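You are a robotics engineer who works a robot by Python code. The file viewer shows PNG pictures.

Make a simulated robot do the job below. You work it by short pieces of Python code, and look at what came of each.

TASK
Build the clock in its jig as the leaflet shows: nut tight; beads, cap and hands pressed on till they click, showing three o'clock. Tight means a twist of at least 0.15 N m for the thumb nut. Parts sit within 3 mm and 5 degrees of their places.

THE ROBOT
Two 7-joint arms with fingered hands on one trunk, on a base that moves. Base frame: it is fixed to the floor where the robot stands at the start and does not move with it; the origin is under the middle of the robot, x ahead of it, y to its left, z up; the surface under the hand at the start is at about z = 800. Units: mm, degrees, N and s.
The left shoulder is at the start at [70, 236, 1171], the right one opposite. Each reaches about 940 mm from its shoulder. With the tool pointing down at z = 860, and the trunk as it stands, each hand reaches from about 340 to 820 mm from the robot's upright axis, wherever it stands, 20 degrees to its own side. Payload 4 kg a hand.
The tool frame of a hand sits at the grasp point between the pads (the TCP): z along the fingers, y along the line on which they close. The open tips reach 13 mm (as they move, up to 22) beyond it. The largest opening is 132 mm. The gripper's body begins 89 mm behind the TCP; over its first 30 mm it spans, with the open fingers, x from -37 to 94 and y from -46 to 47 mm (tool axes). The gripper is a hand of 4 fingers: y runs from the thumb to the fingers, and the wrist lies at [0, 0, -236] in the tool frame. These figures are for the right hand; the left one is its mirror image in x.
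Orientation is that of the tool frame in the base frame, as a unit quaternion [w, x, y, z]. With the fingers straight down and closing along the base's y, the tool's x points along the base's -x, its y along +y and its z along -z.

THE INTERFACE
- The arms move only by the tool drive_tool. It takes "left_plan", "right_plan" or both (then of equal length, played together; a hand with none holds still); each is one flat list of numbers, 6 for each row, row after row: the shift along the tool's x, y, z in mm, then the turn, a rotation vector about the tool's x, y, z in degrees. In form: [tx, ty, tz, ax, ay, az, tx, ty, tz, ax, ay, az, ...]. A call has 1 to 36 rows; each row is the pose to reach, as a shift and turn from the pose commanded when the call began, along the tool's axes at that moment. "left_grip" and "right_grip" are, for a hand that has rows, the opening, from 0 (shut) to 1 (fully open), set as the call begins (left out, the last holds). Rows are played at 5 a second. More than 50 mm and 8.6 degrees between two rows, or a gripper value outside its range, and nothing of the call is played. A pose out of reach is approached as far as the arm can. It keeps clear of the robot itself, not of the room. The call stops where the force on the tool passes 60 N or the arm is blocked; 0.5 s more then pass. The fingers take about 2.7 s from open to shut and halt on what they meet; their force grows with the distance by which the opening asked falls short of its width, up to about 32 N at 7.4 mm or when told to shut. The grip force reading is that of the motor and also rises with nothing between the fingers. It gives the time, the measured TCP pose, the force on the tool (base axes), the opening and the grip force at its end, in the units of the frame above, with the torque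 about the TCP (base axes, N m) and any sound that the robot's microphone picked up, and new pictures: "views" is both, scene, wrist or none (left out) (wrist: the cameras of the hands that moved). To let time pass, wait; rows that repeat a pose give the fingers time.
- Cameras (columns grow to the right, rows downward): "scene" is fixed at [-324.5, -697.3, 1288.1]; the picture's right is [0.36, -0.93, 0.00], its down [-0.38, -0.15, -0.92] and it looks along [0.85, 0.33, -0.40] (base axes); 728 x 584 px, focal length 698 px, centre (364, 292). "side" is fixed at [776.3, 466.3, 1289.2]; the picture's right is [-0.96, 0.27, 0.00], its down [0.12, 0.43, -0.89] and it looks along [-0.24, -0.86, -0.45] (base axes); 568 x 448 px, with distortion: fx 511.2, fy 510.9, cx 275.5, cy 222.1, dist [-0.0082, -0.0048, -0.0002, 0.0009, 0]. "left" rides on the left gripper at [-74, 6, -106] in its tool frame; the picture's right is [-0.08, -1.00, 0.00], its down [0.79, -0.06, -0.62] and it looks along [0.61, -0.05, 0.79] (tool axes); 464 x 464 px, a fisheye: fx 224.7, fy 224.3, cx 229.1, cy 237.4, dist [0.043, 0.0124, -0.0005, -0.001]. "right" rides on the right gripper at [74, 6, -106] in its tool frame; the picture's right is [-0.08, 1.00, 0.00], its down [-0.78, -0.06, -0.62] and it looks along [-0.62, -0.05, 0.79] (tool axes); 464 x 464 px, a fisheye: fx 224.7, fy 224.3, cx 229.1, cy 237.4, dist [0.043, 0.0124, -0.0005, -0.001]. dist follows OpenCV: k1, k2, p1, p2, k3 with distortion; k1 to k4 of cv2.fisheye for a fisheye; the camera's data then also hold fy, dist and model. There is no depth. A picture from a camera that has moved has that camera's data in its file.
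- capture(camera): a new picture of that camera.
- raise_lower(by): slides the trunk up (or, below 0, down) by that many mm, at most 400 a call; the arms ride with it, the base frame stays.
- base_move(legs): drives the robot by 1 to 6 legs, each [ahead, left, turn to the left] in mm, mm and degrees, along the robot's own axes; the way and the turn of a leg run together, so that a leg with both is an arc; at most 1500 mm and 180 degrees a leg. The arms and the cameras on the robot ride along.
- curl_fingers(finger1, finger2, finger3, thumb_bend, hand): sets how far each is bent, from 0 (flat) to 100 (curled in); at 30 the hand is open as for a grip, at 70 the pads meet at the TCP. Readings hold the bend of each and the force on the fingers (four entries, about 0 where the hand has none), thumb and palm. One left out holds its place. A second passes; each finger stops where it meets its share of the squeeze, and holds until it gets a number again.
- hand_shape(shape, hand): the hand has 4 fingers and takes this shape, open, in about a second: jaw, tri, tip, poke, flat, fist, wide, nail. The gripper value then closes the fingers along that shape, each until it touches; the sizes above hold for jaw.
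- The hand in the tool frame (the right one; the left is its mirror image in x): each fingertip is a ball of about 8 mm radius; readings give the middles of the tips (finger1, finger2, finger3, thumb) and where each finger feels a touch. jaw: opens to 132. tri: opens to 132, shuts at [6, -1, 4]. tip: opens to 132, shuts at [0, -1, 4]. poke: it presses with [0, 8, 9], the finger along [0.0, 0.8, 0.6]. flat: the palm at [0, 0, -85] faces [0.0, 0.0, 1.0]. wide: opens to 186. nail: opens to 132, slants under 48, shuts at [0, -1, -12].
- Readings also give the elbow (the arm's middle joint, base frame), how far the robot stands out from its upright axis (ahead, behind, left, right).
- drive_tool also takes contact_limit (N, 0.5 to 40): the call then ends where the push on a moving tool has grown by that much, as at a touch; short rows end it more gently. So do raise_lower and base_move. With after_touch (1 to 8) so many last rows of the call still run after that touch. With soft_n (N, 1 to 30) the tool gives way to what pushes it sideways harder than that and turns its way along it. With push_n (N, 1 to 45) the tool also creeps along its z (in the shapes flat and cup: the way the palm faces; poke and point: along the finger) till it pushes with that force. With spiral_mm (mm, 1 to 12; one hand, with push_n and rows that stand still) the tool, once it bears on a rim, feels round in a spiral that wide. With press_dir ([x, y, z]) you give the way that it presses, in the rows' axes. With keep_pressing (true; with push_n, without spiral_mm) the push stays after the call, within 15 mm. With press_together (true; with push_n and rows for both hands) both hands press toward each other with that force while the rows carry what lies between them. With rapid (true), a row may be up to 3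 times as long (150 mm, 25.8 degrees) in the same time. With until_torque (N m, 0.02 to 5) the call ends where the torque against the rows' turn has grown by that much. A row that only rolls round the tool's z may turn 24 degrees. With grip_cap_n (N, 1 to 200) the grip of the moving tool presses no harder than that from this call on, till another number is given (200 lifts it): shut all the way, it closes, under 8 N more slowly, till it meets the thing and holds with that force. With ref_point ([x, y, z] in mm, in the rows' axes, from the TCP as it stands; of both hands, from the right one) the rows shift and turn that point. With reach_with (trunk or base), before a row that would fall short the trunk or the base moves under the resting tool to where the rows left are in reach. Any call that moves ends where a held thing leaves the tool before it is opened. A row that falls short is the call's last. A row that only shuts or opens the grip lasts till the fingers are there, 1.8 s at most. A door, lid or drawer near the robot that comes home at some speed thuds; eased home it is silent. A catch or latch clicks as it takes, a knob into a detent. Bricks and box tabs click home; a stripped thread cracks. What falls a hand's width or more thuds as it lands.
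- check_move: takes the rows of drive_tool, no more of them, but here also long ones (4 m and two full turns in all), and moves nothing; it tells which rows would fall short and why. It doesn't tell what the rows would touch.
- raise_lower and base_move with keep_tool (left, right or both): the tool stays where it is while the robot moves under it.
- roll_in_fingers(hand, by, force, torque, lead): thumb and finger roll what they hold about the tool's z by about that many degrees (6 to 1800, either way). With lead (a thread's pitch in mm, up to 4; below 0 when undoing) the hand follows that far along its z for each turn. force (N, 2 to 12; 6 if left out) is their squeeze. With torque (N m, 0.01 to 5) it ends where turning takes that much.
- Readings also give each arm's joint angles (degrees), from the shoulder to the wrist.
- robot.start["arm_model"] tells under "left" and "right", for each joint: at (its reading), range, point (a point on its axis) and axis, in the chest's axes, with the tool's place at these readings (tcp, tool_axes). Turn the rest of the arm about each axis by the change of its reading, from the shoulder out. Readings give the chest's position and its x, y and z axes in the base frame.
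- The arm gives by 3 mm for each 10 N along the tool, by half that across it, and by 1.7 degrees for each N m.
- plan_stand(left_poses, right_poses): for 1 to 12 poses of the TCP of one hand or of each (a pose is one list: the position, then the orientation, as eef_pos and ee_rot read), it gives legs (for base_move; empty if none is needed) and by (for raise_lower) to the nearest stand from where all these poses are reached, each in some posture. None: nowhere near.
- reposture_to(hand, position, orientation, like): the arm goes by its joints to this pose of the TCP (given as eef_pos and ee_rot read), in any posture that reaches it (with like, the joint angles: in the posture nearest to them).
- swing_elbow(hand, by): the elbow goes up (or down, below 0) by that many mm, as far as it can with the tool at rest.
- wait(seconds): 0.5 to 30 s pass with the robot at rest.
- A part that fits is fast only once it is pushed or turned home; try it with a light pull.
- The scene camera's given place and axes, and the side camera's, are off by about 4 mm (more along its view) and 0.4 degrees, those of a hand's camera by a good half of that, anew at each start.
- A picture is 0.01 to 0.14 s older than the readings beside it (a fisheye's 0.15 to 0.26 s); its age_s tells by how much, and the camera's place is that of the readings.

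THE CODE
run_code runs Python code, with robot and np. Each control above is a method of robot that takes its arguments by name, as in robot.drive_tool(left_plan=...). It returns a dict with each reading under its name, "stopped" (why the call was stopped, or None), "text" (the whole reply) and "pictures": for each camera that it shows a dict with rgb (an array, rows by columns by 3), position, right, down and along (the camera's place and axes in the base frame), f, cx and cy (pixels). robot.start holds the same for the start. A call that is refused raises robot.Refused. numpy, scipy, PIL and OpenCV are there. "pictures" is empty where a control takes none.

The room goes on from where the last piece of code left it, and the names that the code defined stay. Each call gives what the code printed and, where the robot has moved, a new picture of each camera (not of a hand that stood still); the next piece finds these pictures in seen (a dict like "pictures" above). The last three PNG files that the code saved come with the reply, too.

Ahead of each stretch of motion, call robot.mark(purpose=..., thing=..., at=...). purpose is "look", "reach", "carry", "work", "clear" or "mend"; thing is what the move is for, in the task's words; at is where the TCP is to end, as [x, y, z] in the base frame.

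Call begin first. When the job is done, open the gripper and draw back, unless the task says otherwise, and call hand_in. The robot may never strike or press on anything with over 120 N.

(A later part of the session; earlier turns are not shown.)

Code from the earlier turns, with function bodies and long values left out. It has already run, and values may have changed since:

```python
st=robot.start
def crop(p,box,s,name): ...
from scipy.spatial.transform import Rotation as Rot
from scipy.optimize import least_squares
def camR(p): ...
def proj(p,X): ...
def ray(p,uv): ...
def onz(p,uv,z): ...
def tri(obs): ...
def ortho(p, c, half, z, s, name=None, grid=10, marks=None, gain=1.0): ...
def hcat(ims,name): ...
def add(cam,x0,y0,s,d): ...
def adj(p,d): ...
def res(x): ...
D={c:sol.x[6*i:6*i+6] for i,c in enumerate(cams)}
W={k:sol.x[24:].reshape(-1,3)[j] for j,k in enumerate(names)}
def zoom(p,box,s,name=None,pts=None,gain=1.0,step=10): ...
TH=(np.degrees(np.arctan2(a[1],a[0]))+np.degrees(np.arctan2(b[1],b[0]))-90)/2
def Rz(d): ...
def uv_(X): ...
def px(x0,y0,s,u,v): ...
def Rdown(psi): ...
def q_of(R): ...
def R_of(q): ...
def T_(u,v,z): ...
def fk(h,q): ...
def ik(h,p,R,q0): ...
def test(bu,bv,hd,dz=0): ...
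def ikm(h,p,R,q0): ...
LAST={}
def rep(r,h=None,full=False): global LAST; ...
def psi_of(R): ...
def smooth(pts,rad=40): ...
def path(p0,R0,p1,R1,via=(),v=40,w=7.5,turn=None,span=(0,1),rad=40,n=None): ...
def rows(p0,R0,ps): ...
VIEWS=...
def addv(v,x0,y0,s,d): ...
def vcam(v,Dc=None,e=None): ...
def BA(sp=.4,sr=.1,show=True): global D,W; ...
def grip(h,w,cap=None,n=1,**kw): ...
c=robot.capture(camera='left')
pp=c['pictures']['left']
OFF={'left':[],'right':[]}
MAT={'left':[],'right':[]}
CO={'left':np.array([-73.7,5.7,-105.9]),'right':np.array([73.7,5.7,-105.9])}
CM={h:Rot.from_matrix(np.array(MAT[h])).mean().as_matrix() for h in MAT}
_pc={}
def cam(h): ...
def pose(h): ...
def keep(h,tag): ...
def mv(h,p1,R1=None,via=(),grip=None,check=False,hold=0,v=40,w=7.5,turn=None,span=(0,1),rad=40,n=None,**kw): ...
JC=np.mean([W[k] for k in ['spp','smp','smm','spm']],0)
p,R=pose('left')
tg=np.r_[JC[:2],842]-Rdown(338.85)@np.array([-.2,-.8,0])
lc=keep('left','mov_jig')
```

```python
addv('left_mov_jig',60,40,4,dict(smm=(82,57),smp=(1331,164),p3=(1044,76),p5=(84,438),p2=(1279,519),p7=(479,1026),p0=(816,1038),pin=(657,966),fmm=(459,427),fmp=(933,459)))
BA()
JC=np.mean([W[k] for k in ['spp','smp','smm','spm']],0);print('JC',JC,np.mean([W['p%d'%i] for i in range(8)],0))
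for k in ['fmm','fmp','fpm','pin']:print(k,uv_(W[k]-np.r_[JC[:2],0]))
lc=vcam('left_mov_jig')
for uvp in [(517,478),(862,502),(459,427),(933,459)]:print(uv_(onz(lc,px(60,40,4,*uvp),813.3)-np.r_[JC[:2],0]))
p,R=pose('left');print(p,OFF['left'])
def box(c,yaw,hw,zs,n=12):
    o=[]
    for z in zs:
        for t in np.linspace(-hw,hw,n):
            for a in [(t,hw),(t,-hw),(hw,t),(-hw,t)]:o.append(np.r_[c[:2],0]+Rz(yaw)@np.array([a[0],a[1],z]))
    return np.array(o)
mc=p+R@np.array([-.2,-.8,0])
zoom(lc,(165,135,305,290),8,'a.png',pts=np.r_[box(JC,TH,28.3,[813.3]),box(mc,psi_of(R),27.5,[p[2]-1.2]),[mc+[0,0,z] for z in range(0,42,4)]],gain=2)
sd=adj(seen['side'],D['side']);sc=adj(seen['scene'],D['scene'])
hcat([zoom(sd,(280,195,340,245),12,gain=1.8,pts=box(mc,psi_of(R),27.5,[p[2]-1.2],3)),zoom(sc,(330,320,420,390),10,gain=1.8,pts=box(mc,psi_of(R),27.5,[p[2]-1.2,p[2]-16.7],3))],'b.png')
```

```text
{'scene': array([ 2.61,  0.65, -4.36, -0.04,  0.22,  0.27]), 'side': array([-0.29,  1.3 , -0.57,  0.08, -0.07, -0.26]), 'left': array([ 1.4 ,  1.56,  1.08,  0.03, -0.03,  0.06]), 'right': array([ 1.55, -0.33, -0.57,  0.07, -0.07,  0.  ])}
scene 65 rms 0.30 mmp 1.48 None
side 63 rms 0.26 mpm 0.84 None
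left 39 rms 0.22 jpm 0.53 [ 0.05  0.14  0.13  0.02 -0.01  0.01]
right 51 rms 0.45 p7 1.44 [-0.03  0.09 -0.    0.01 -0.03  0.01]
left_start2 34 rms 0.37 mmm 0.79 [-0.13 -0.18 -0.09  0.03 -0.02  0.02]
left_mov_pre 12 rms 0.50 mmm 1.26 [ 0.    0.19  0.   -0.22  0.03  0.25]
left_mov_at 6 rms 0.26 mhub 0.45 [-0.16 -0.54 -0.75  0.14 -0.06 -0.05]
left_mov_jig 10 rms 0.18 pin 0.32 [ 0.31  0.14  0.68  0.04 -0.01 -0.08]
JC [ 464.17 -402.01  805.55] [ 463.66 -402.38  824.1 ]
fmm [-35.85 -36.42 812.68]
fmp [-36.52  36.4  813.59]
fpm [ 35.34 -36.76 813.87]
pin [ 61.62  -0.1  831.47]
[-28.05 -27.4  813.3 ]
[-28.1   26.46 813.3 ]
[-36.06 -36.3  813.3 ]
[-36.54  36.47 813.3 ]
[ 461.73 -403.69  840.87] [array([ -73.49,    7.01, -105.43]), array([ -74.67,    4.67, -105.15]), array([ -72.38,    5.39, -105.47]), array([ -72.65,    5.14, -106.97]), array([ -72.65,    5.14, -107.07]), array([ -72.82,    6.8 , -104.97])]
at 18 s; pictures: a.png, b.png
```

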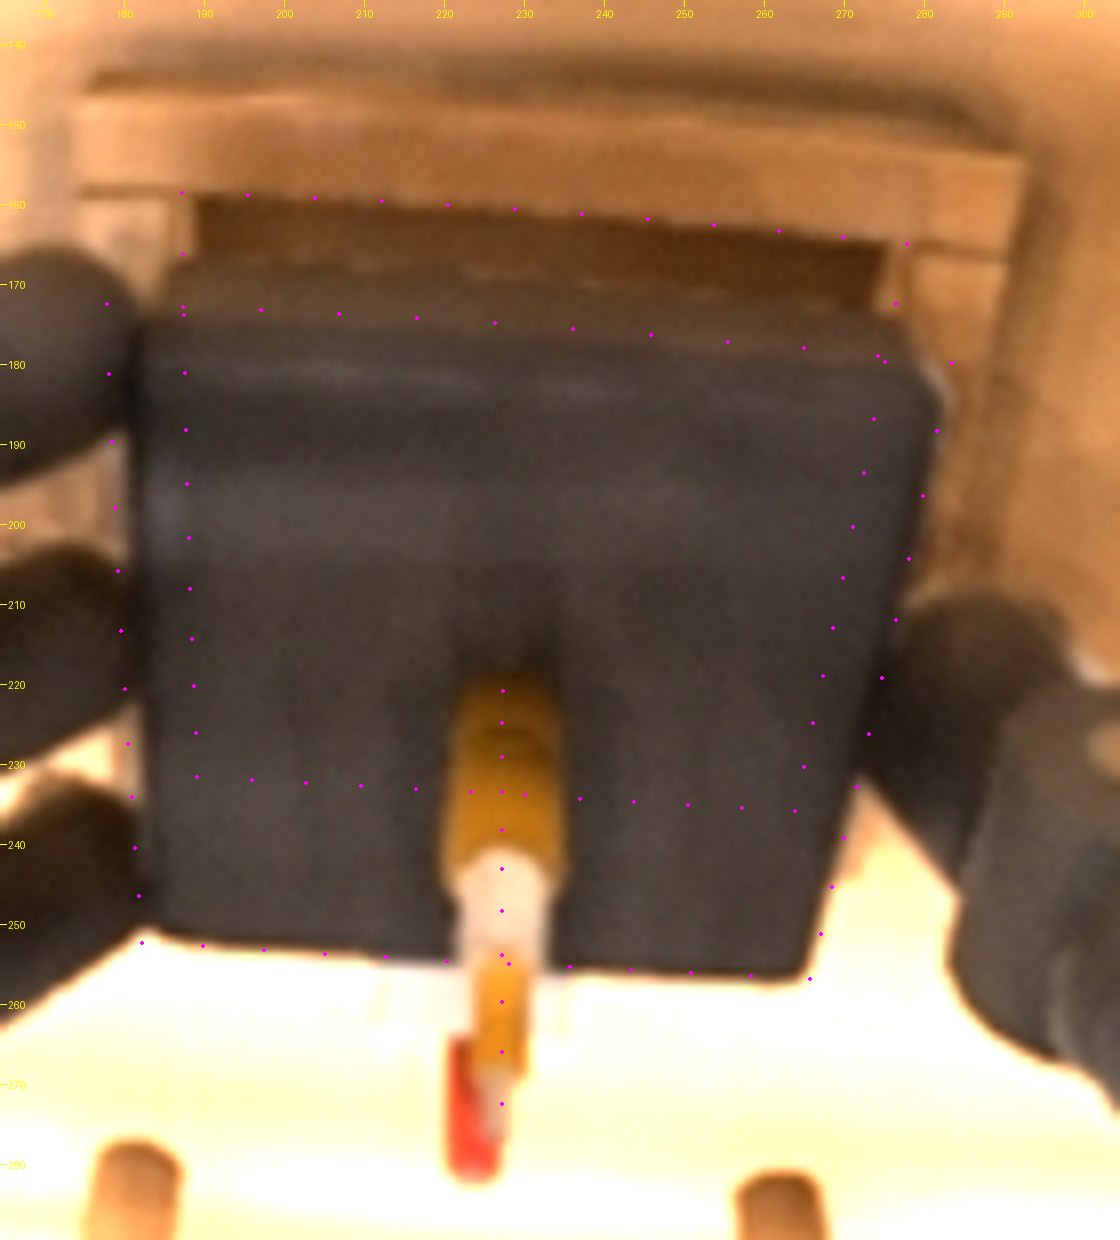

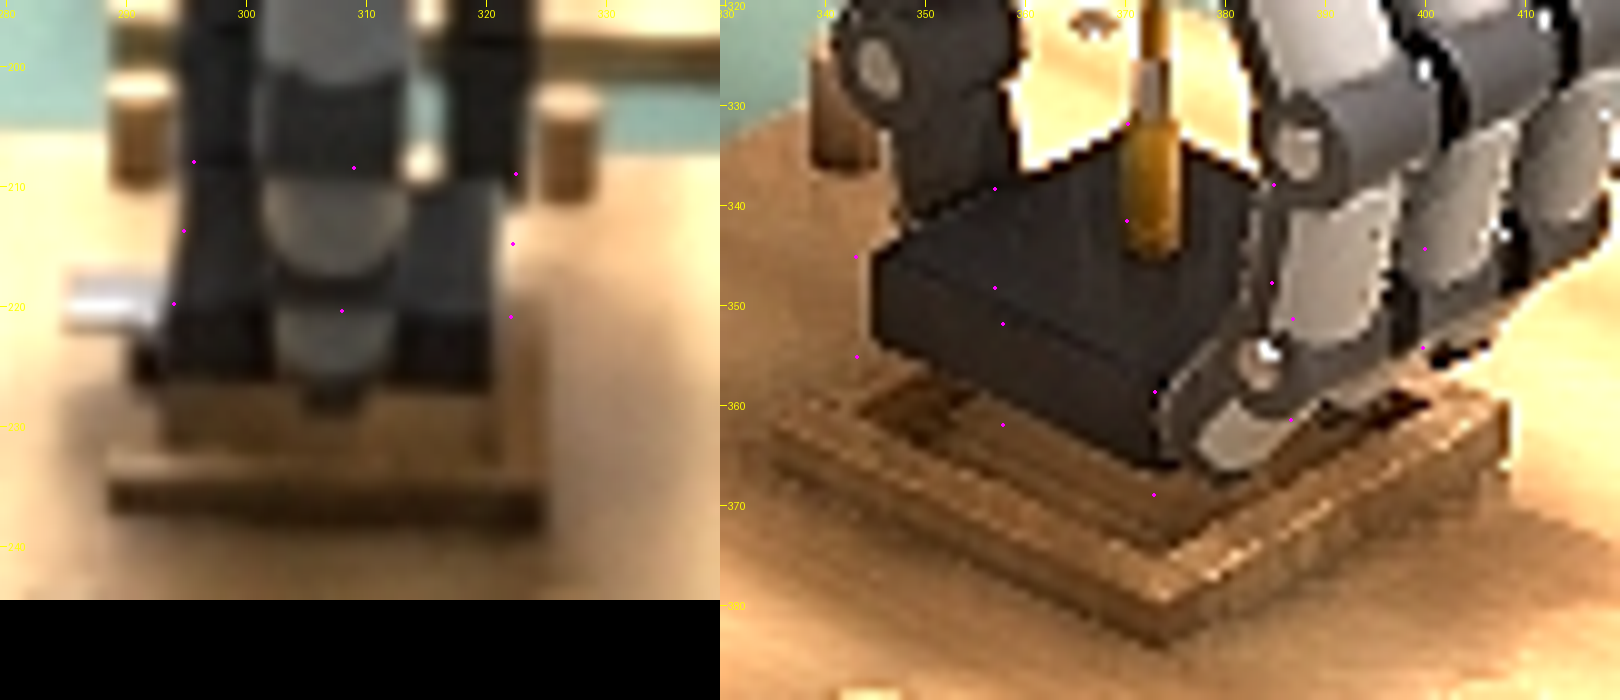

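```python
obs=[(lc,px(165,135,8,146,935),(1,-1,0)),(lc,px(165,135,8,812,985),(1,1,0)),(lc,px(165,135,8,132,345),(-1,-1,0)),(lc,px(165,135,8,953,395),(-1,1,0)),
(lc,px(165,135,8,168,256),(-1,-1,-1)),(lc,px(165,135,8,905,320),(-1,1,-1)),(lc,px(165,135,8,503,720),(0,0,0)),(lc,px(165,135,8,493,1140),(0,0,2)),
(sc,px(330,320,10,150,255),(-1,1,0)),(sc,px(330,320,10,152,342),(-1,1,-1)),(sc,px(330,320,10,440,472),(-1,-1,-1)),(sc,px(330,320,10,432,248),(0,0,0)),
(sd,px(280,195,12,158,385),(1,1,-1)),(sd,px(280,195,12,490,392),(-1,1,-1))]
def f(x):
    Rm=Rz(TH)@Rot.from_rotvec(np.radians(x[3:6])).as_matrix();o=[]
    for c,uvp,(a,b,z) in obs:
        o+=list(proj(c,x[:3]+Rm@np.array([a*x[6],b*x[6],{0:0,-1:-x[7],2:x[8]}[z]]))[0]-uvp)
    return np.r_[o,(x[8]-41)/1.5,(x[7]-15.5)/1]
s=least_squares(f,np.r_[mc,0,0,0,27,15.5,41],loss='soft_l1');print(s.x,s.fun.round(1))
print('rel to jig',uv_(s.x[:3]-np.r_[JC[:2],0]),'in tool',R.T@(s.x[:3]-p))
```

```text
[ 464.08 -403.25  839.22    0.77    1.57   -0.58   26.94   14.81   41.28] [ 1.3  1.1 -1.4  0.4 -0.7 -0.5 -0.8  1.7 -0.2  0.1  0.4 -0.2  0.5 -2.   0.4 -0.1  0.1 -1.  -0.3 -0.1 -0.2  0.9 -0.2  0.1  0.5  0.3  0.2  0.2  0.2 -0.7]
rel to jig [  0.36  -1.18 839.22] in tool [ 2.03 -1.26  1.66]
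at 18 s; pictures: none, as the robot has not moved
```

```python
p,R=pose('left')
d=T_(-.1,.8,0)
r=mv('left',p+d+[0,0,-17],Rz(.4)@R,via=[p+d+[0,0,-6]],v=5,span=(0,.4),contact_limit=3)
lc=keep('left','mov_in');sd=keep('side','mov_in');sc=keep('scene','mov_in')
hcat([zoom(sd,(280,200,340,250),10,gain=1.8),zoom(sc,(330,325,420,395),8,gain=1.8)],'b.png')
zoom(lc,(155,135,315,290),6,'a.png',gain=2)
```

```text
t 19.6 stopped stopped in row 5 (left hand): the force on the tool changed by as much as was asked; the commanded pose now lies on the row's line, as far along as the tool got ["left joints allow a turn about the tool's z of: [290.0, -80.0]", "stopped in row 5 (left hand): the force on the tool changed by as much as was asked; the commanded pose now lies on the row's line, as far along as the tool got"]
  left [ 461.1 -400.8  832.3] psi 339.0 z [0.003, 0.004, -1.0] F [0.3, -0.9, 0.3] M [-0.02, -0.04, 0.01] w 51.1 gf 11.9 ff [4.1, 4.1, 4.2, 0.0, 11.7, 0.0]
   pose [ 462.65 -402.12  831.02] err [0.73 0.78 7.14] rot err [-0.1   0.08  0.05] rows 6 q [82.1, -2.0, -113.1, 91.1, -67.4, -8.5, 99.4]
at 20 s; pictures: scene, left, side, b.png, a.png
```

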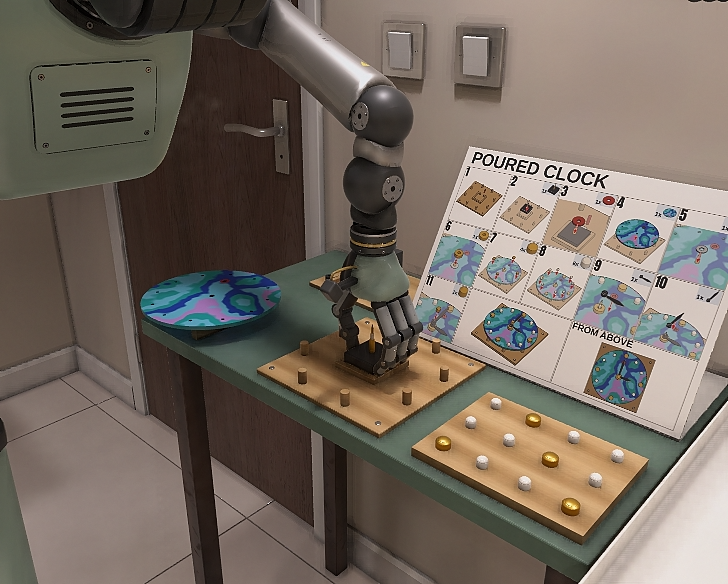

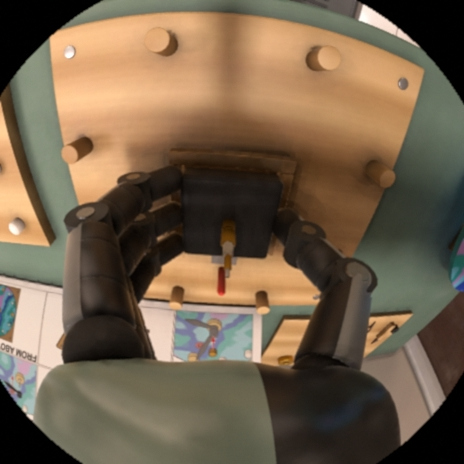

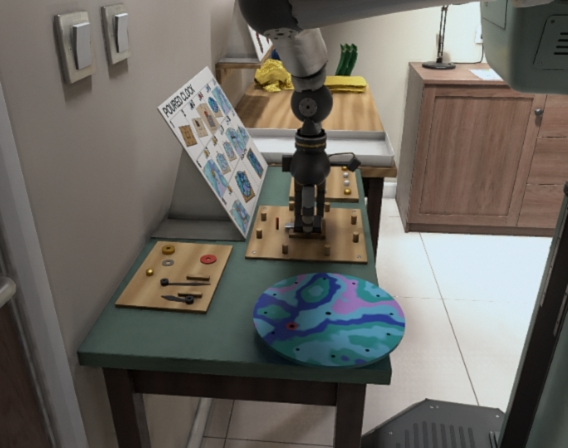

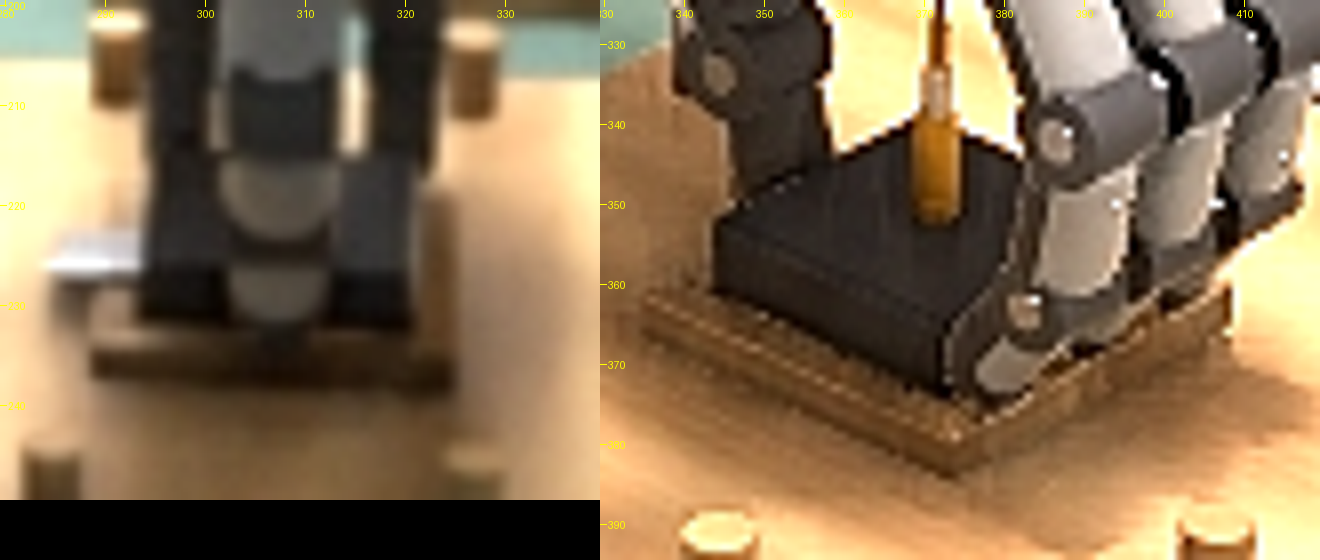

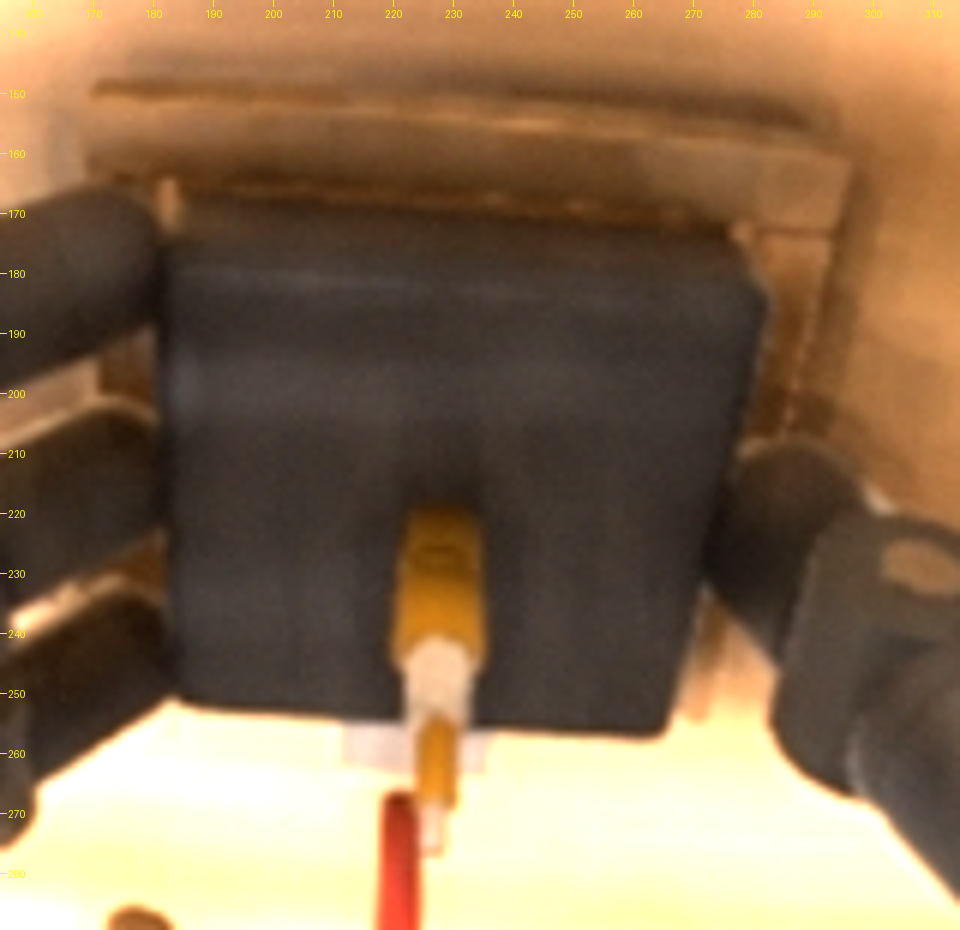

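```python
p,R=pose('left')
d=T_(-.2,-.8,0)
r=mv('left',p+d+[0,0,-6.5],R,via=[p+d+[0,0,-.5]],v=2.5,rad=.5,contact_limit=5)
lc=keep('left','mov_in');sd=keep('side','mov_in');sc=keep('scene','mov_in')
hcat([zoom(sd,(280,200,340,250),10,gain=1.8),zoom(sc,(330,325,420,395),8,gain=1.8)],'b.png')
zoom(lc,(155,135,315,290),6,'a.png',gain=2)
```

```text
t 20.8 stopped stopped in row 3 (left hand): the force on the tool changed by as much as was asked; the commanded pose now lies on the row's line, as far along as the tool got ["left joints allow a turn about the tool's z of: [290.0, -80.0]", "stopped in row 3 (left hand): the force on the tool changed by as much as was asked; the commanded pose now lies on the row's line, as far along as the tool got"]
  left [ 462.1 -402.3  831.4] psi 339.0 z [0.003, 0.004, -1.0] F [-0.2, -0.8, -1.0] M [-0.03, -0.01, -0.04] w 51.1 gf 12.0 ff [3.9, 3.9, 3.9, 0.0, 11.7, 0.0]
   pose [ 462.99 -402.76  831.14] err [0.81 0.03 6.62] rot err [ 0.13 -0.05  0.1 ] rows 5 q [82.1, -2.2, -113.1, 90.9, -67.5, -8.4, 99.3]
at 21 s; pictures: scene, side, b.png, a.png
```

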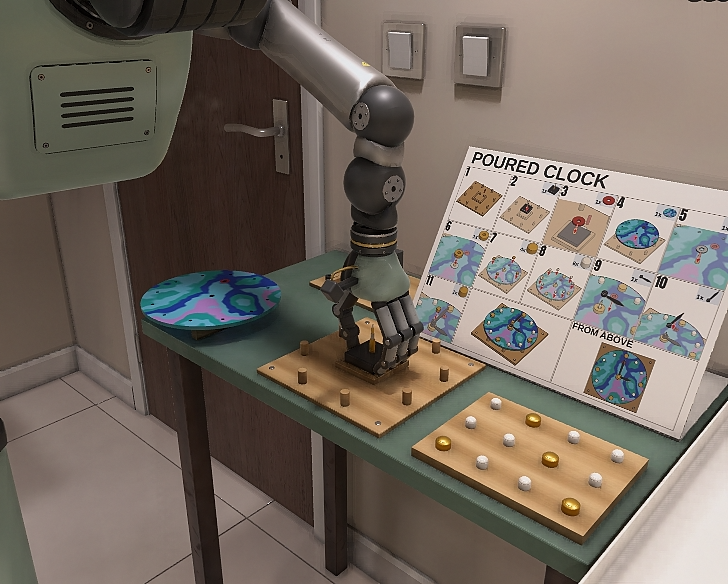

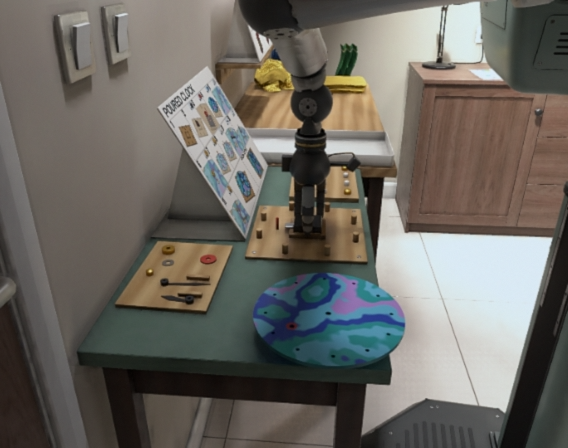

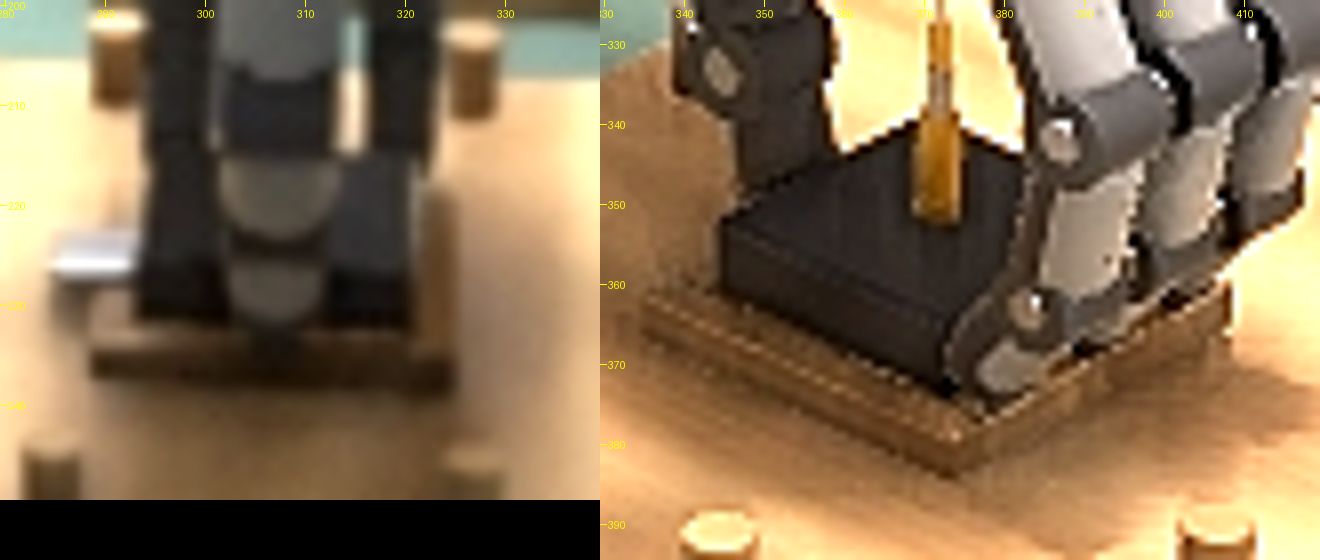

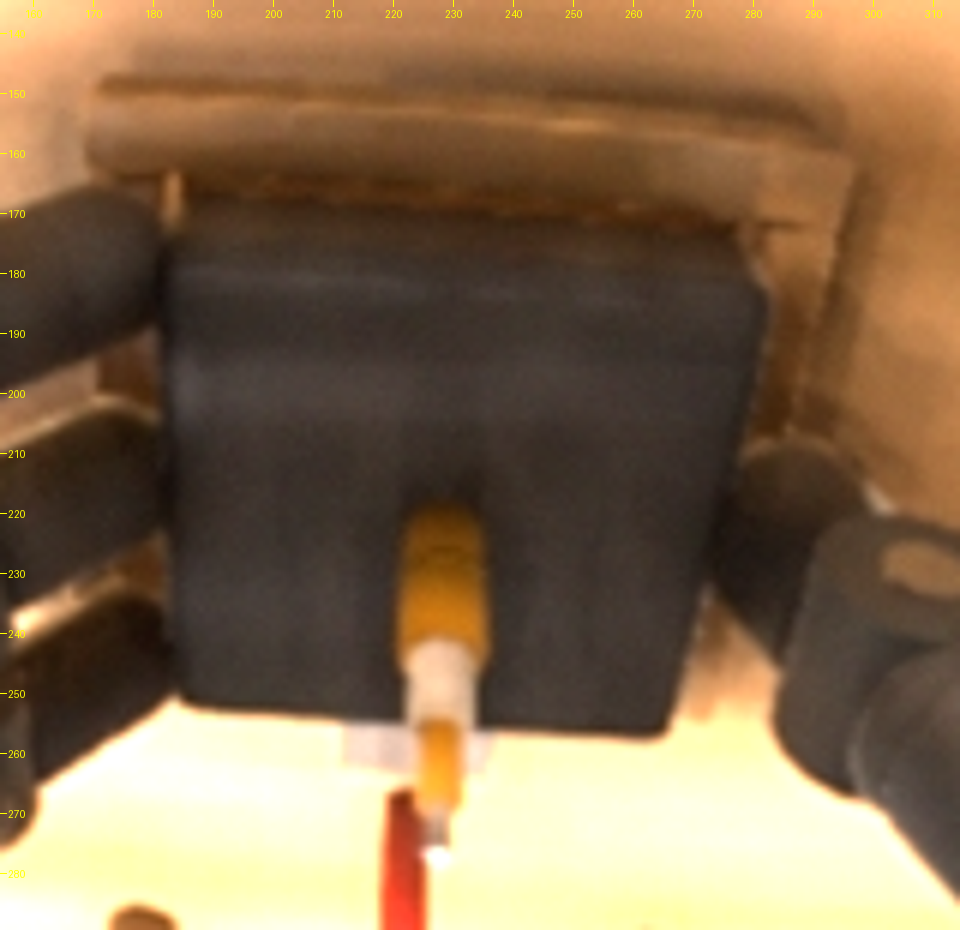

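```python
def avgcam(c,n=6):
    ps=[robot.capture(camera=c)['pictures'][c] for i in range(n)];q=adj(ps[0],D[c]);q['rgb']=np.mean([x['rgb'].astype(float) for x in ps],0);return q
sd=avgcam('side');sc=avgcam('scene')
g=sd['rgb'].mean(2)
for y in (229,230,231,235,236): print(y,g[y,286:297].round(),g[y,317:328].round())
JC0=np.r_[JC[:2],0]
print(proj(sd,[JC0+T_(a,36.5,809) for a in(36.5,-36.5)]),proj(sd,[JC0+T_(a,27.5,818) for a in(27.5,-27.5)]))
pts=np.r_[box(JC,TH,27.5,[815,829.5],3),box(JC,TH,36.5,[813.5],2)]
hcat([zoom(sd,(280,210,330,245),16,gain=1.8,pts=pts),zoom(sc,(330,335,415,390),11,gain=1.8,pts=pts)],'b.png')
zoom(lc,(155,135,315,290),7,'a.png',gain=2,pts=np.r_[box(JC,TH,27.5,[814.5,829.5],5),box(JC,TH,36.5,[813.5],2),box(JC,TH,28.5,[813.5],2)])
```

```text
229 [48. 40. 37. 50. 68. 71. 65. 35. 14. 12. 12.] [11. 12. 12. 13. 25. 36. 37. 38. 48. 62. 66.]
230 [51. 44. 42. 63. 73. 74. 69. 35. 10.  7.  8.] [10. 11. 11. 12. 23. 36. 37. 38. 47. 61. 64.]
231 [57. 50. 48. 69. 73. 73. 65. 35. 12. 10. 10.] [ 6.  7.  6. 10. 23. 36. 37. 38. 47. 60. 63.]
235 [89. 84. 69. 36. 30. 31. 31. 31. 30. 27. 26.] [19. 19. 20. 23. 30. 30. 29. 29. 39. 55. 59.]
236 [92. 86. 71. 31. 18. 21. 21. 22. 22. 21. 20.] [17. 18. 19. 20. 20. 18. 17. 19. 33. 53. 59.]
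[[288.01 235.95]
 [325.13 237.45]] [[292.89 229.99]
 [320.76 231.09]]
at 21 s; pictures: b.png, a.png
```

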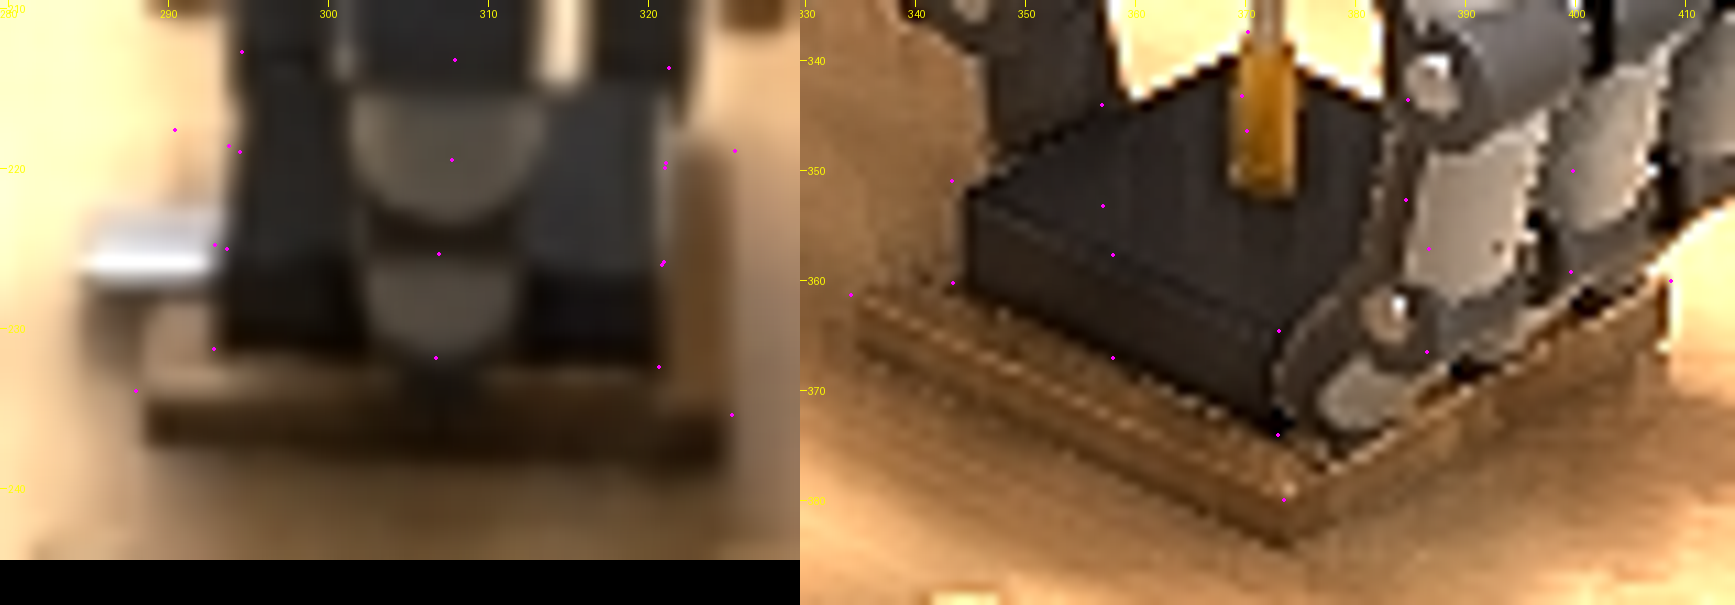

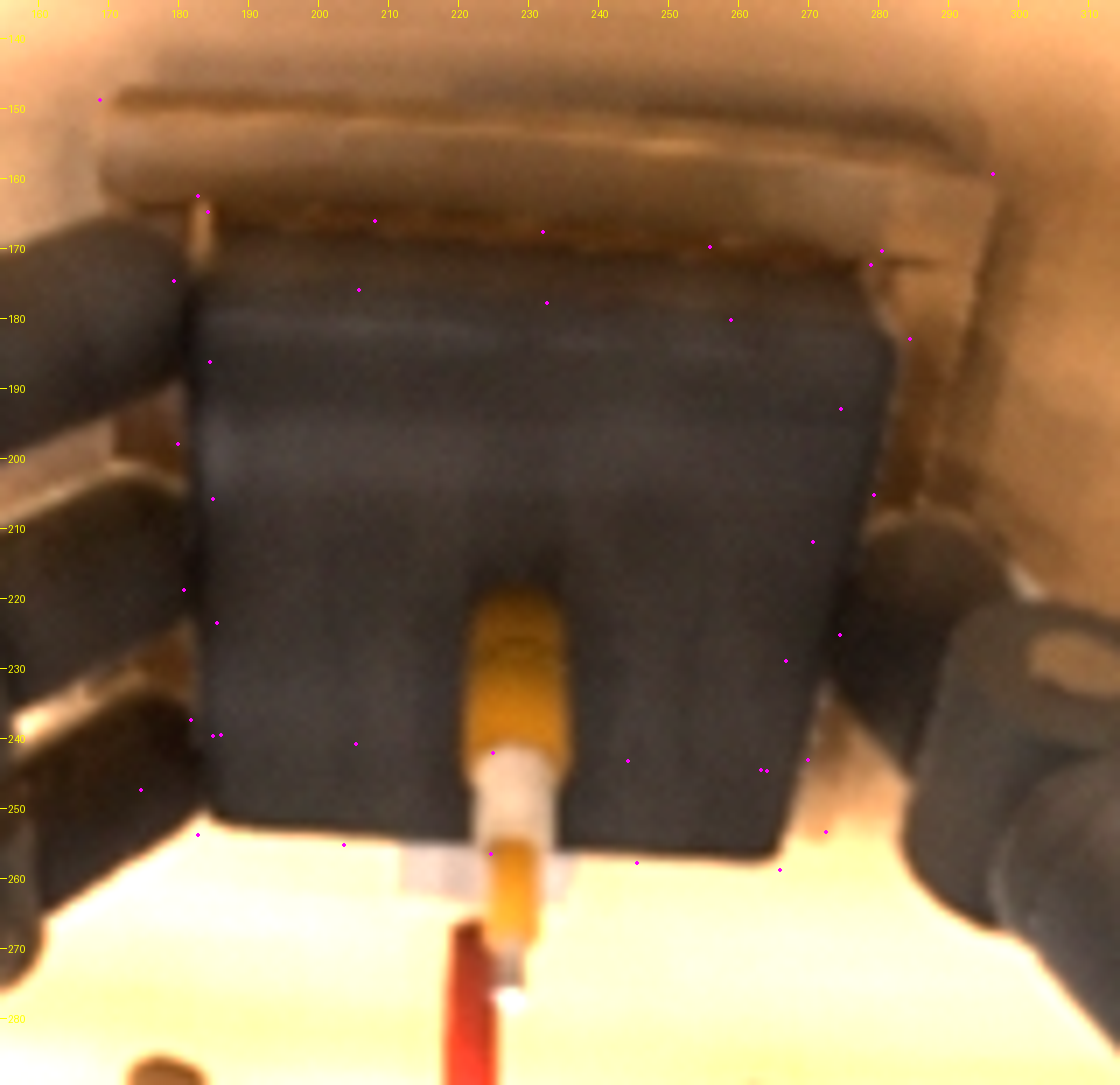

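```python
def balls(p,R,tips,c,rad=8):
    o=[]
    for t in tips:
        X=p+R@np.array(t);d=X-c['position'];d/=np.linalg.norm(d);a=np.cross(d,[0,0,1]);a/=np.linalg.norm(a);b=np.cross(d,a)
        o+=[X]+[X+rad*(np.cos(k)*a+np.sin(k)*b) for k in np.linspace(0,2*np.pi,17)]
    return np.array(o)
p,R=pose('left')
hcat([zoom(sd,(285,205,330,245),14,gain=2.2,pts=balls(p,R,LAST['left_fingertips'][3:],sd)),zoom(sc,(335,335,420,390),12,gain=2,pts=balls(p,R,LAST['left_fingertips'],sc))],'a.png')
c=vcam('scene');pr,Rr_=VIEWS['right']['tool'];c2=vcam('side');pl,Rl=VIEWS['left']['tool']
hcat([zoom(c,(360,110,410,165),10,gain=2,pts=balls(pr,Rr_,st['right_fingertips'],c)),zoom(c,(505,115,545,170),10,gain=2,pts=balls(pr,Rr_,st['right_fingertips'],c)),zoom(c2,(365,90,490,165),6,gain=2,pts=balls(pl,Rl,st['left_fingertips'],c2))],'b.png')
```

```text
at 21 s; pictures: a.png, b.png
```

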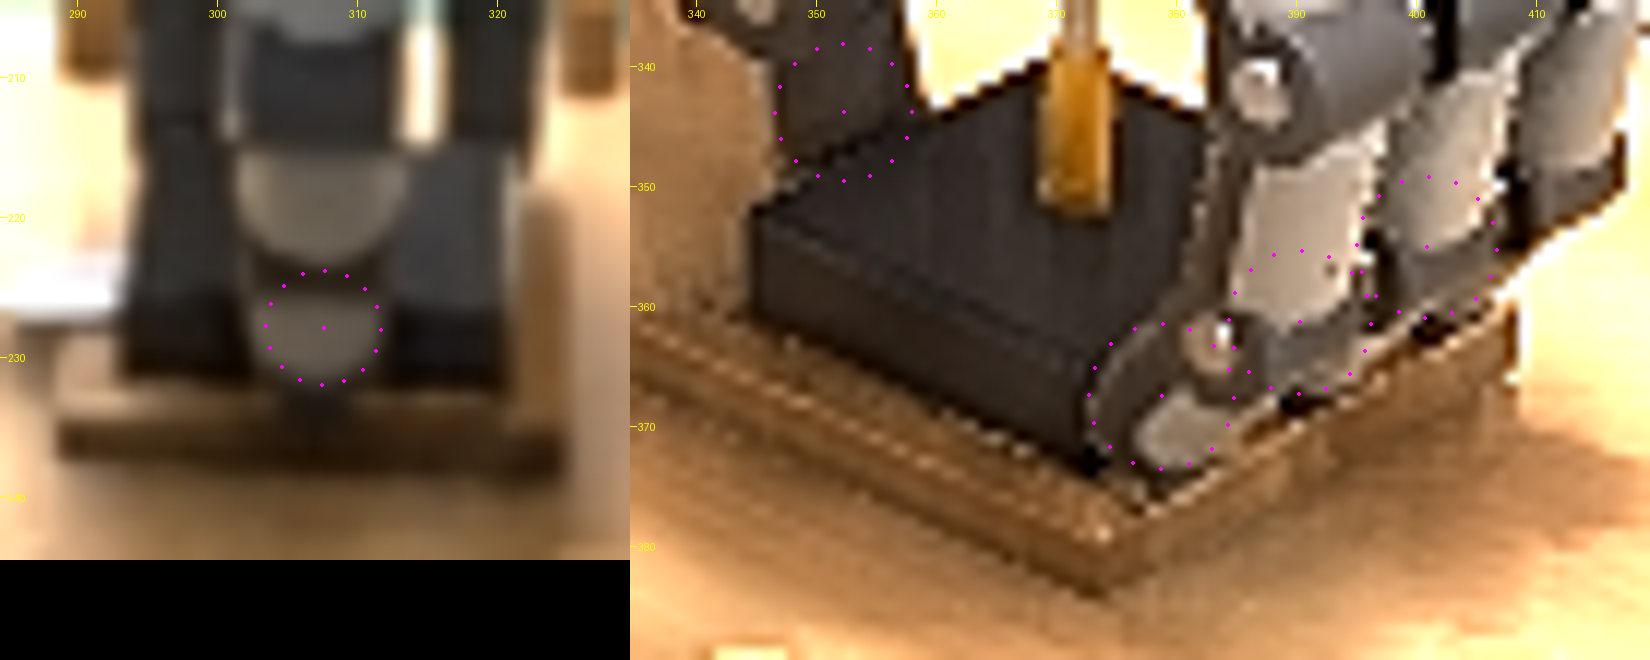

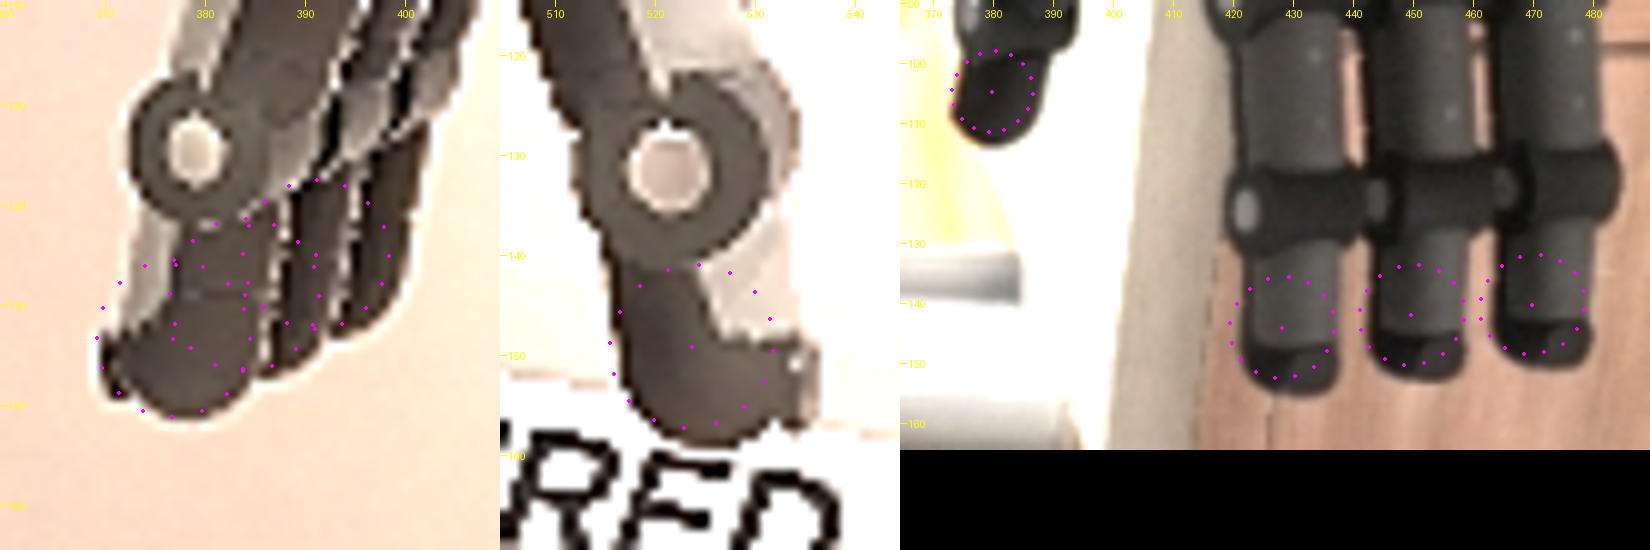

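```python
robot.mark(purpose='clear',thing='clock movement',at=[463,-403,831])
r=grip('left',62)
lc=keep('left','mov_in');sd=avgcam('side');sc=avgcam('scene')
pts=np.r_[box(JC,TH,27.5,[820.5],3),[JC0+[0,0,z] for z in (820.5,861.5)]]
hcat([zoom(sd,(280,200,330,245),14,gain=1.8,pts=pts),zoom(sc,(330,320,415,390),9,gain=1.8,pts=pts)],'b.png')
zoom(lc,(155,135,315,290),6,'a.png',gain=2,pts=pts)
```

```text
t 21.9 stopped None ["left joints allow a turn about the tool's z of: [290.0, -80.0]"]
  left [ 462.  -402.3  831.4] psi 339.0 z [0.003, 0.004, -1.0] F [0.3, -0.1, 0.3] M [0.02, 0.01, 0.01] w 61.2 gf 0.0 ff [0.0, 0.0, 0.0, 0.0, 0.1, 0.1]
   tips [[-22.7, 39.1, 5.8], [0.2, 38.6, 4.8], [23.0, 39.8, 4.7], [0.4, -41.0, 3.8]]
at 22 s; pictures: scene, left, side, b.png, a.png
```

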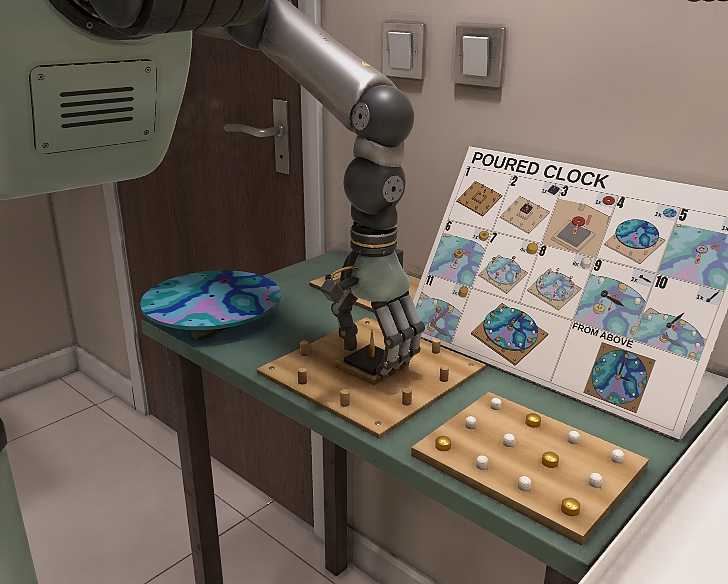

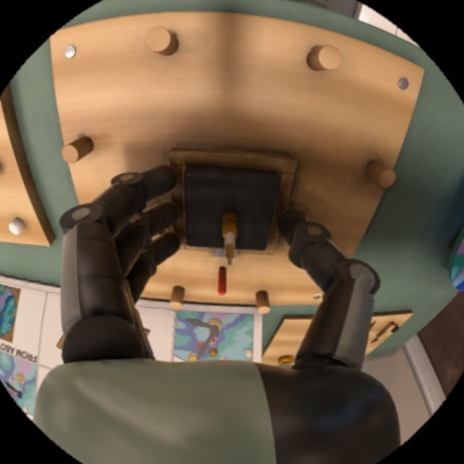

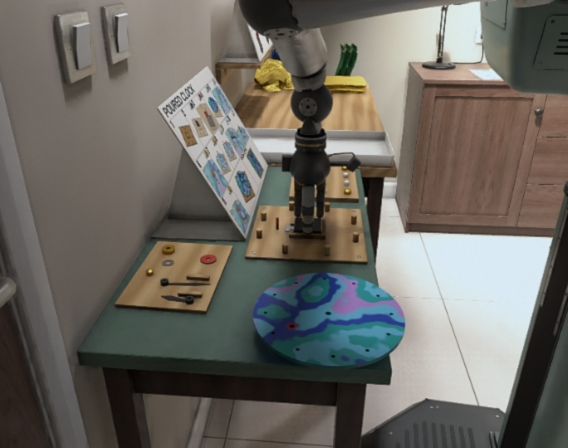

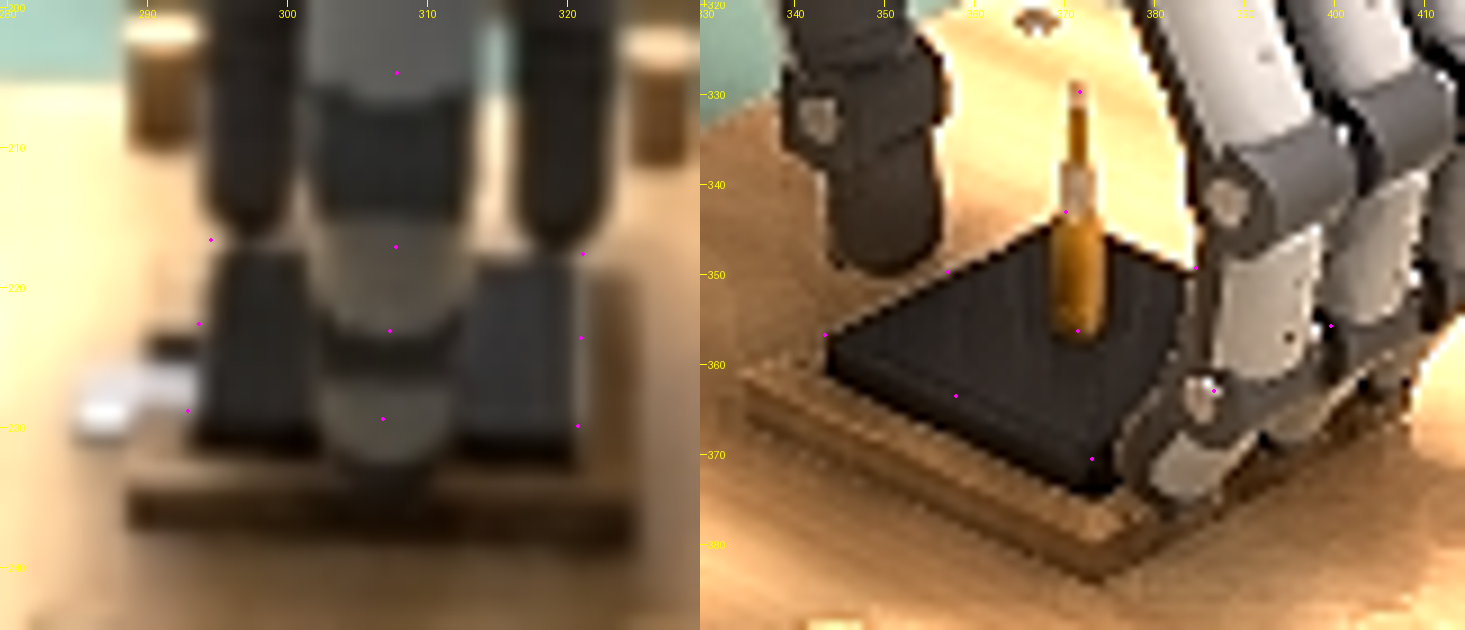

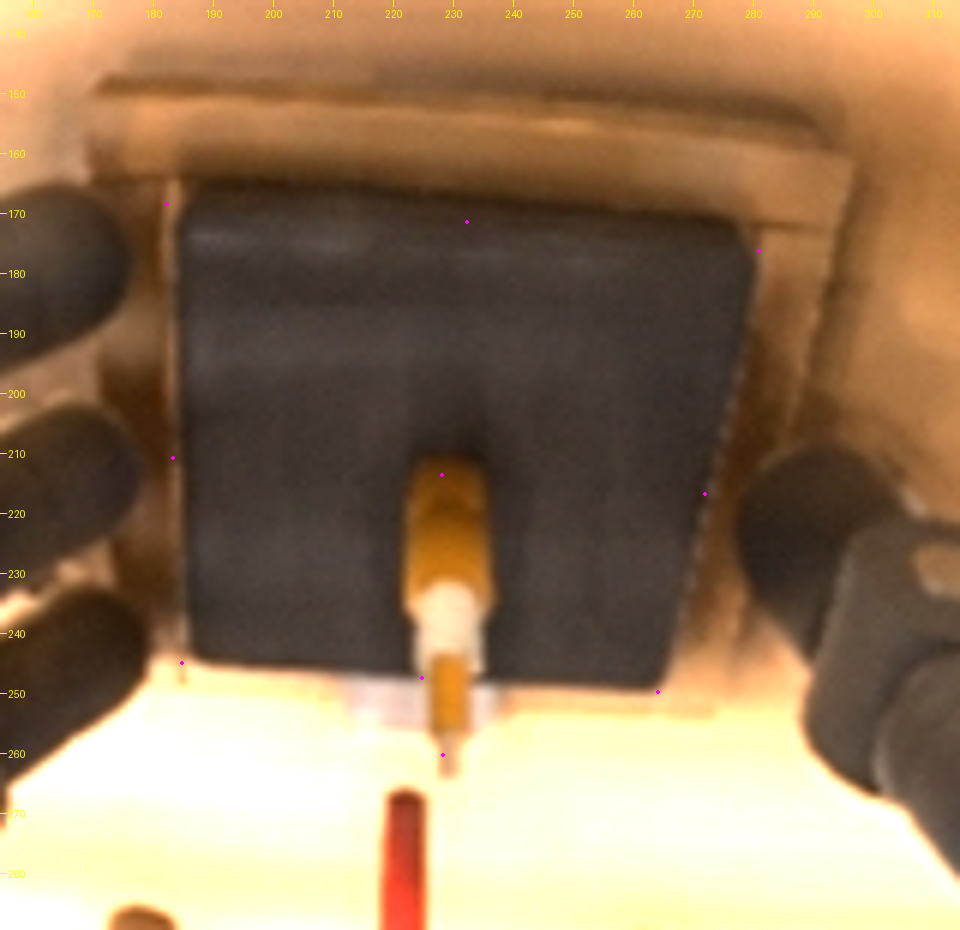

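```python
robot.mark(purpose='reach',thing='red washer',at=[677,-341,808])
p,R=pose('left')
tg=np.r_[W['red'][:2],875]
r=mv('left',tg,268,via=[p+[0,0,62]],span=(.2,1),rad=35,grip=90)
r=rep(robot.hand_shape(shape='nail',hand='left'),'left');print(r['left_fingertips'],r['left_bend'])
```

```text
t 24.9 stopped None ["left joints allow a turn about the tool's z of: [190.0, -180.0]"]
  left [ 678.4 -342.   875.6] psi 267.7 z [-0.003, 0.0, -1.0] F [1.2, 0.4, 0.0] M [0.01, 0.01, -0.04] w 89.2 gf 0.2 ff [0.1, 0.1, 0.0, 0.0, 0.0, 0.0]
   pose [ 678.12 -341.54  874.77] err [ 0.9   0.18 -0.23] rot err [ 0.17  0.05 -0.09] rows 13 q [96.4, 11.3, -127.4, 80.7, -55.0, 11.6, 6.0]
t 25.8 stopped None []
  left [ 678.6 -341.8  875.8] psi 268.1 z [0.001, 0.001, -1.0] F [-0.1, 0.0, -0.4] M [0.0, 0.0, -0.01] w 131.9 gf 0.1 ff [0.1, 0.0, 0.0, 0.0, 0.0, 0.1]
[[-23.8, 100.8, -10.7], [0.2, 74.0, 5.2], [23.1, 101.2, -10.2], [-0.5, -73.9, 4.2]] [4.0, 30.0, 3.0, 31.0]
at 26 s; pictures: scene, left, side
```

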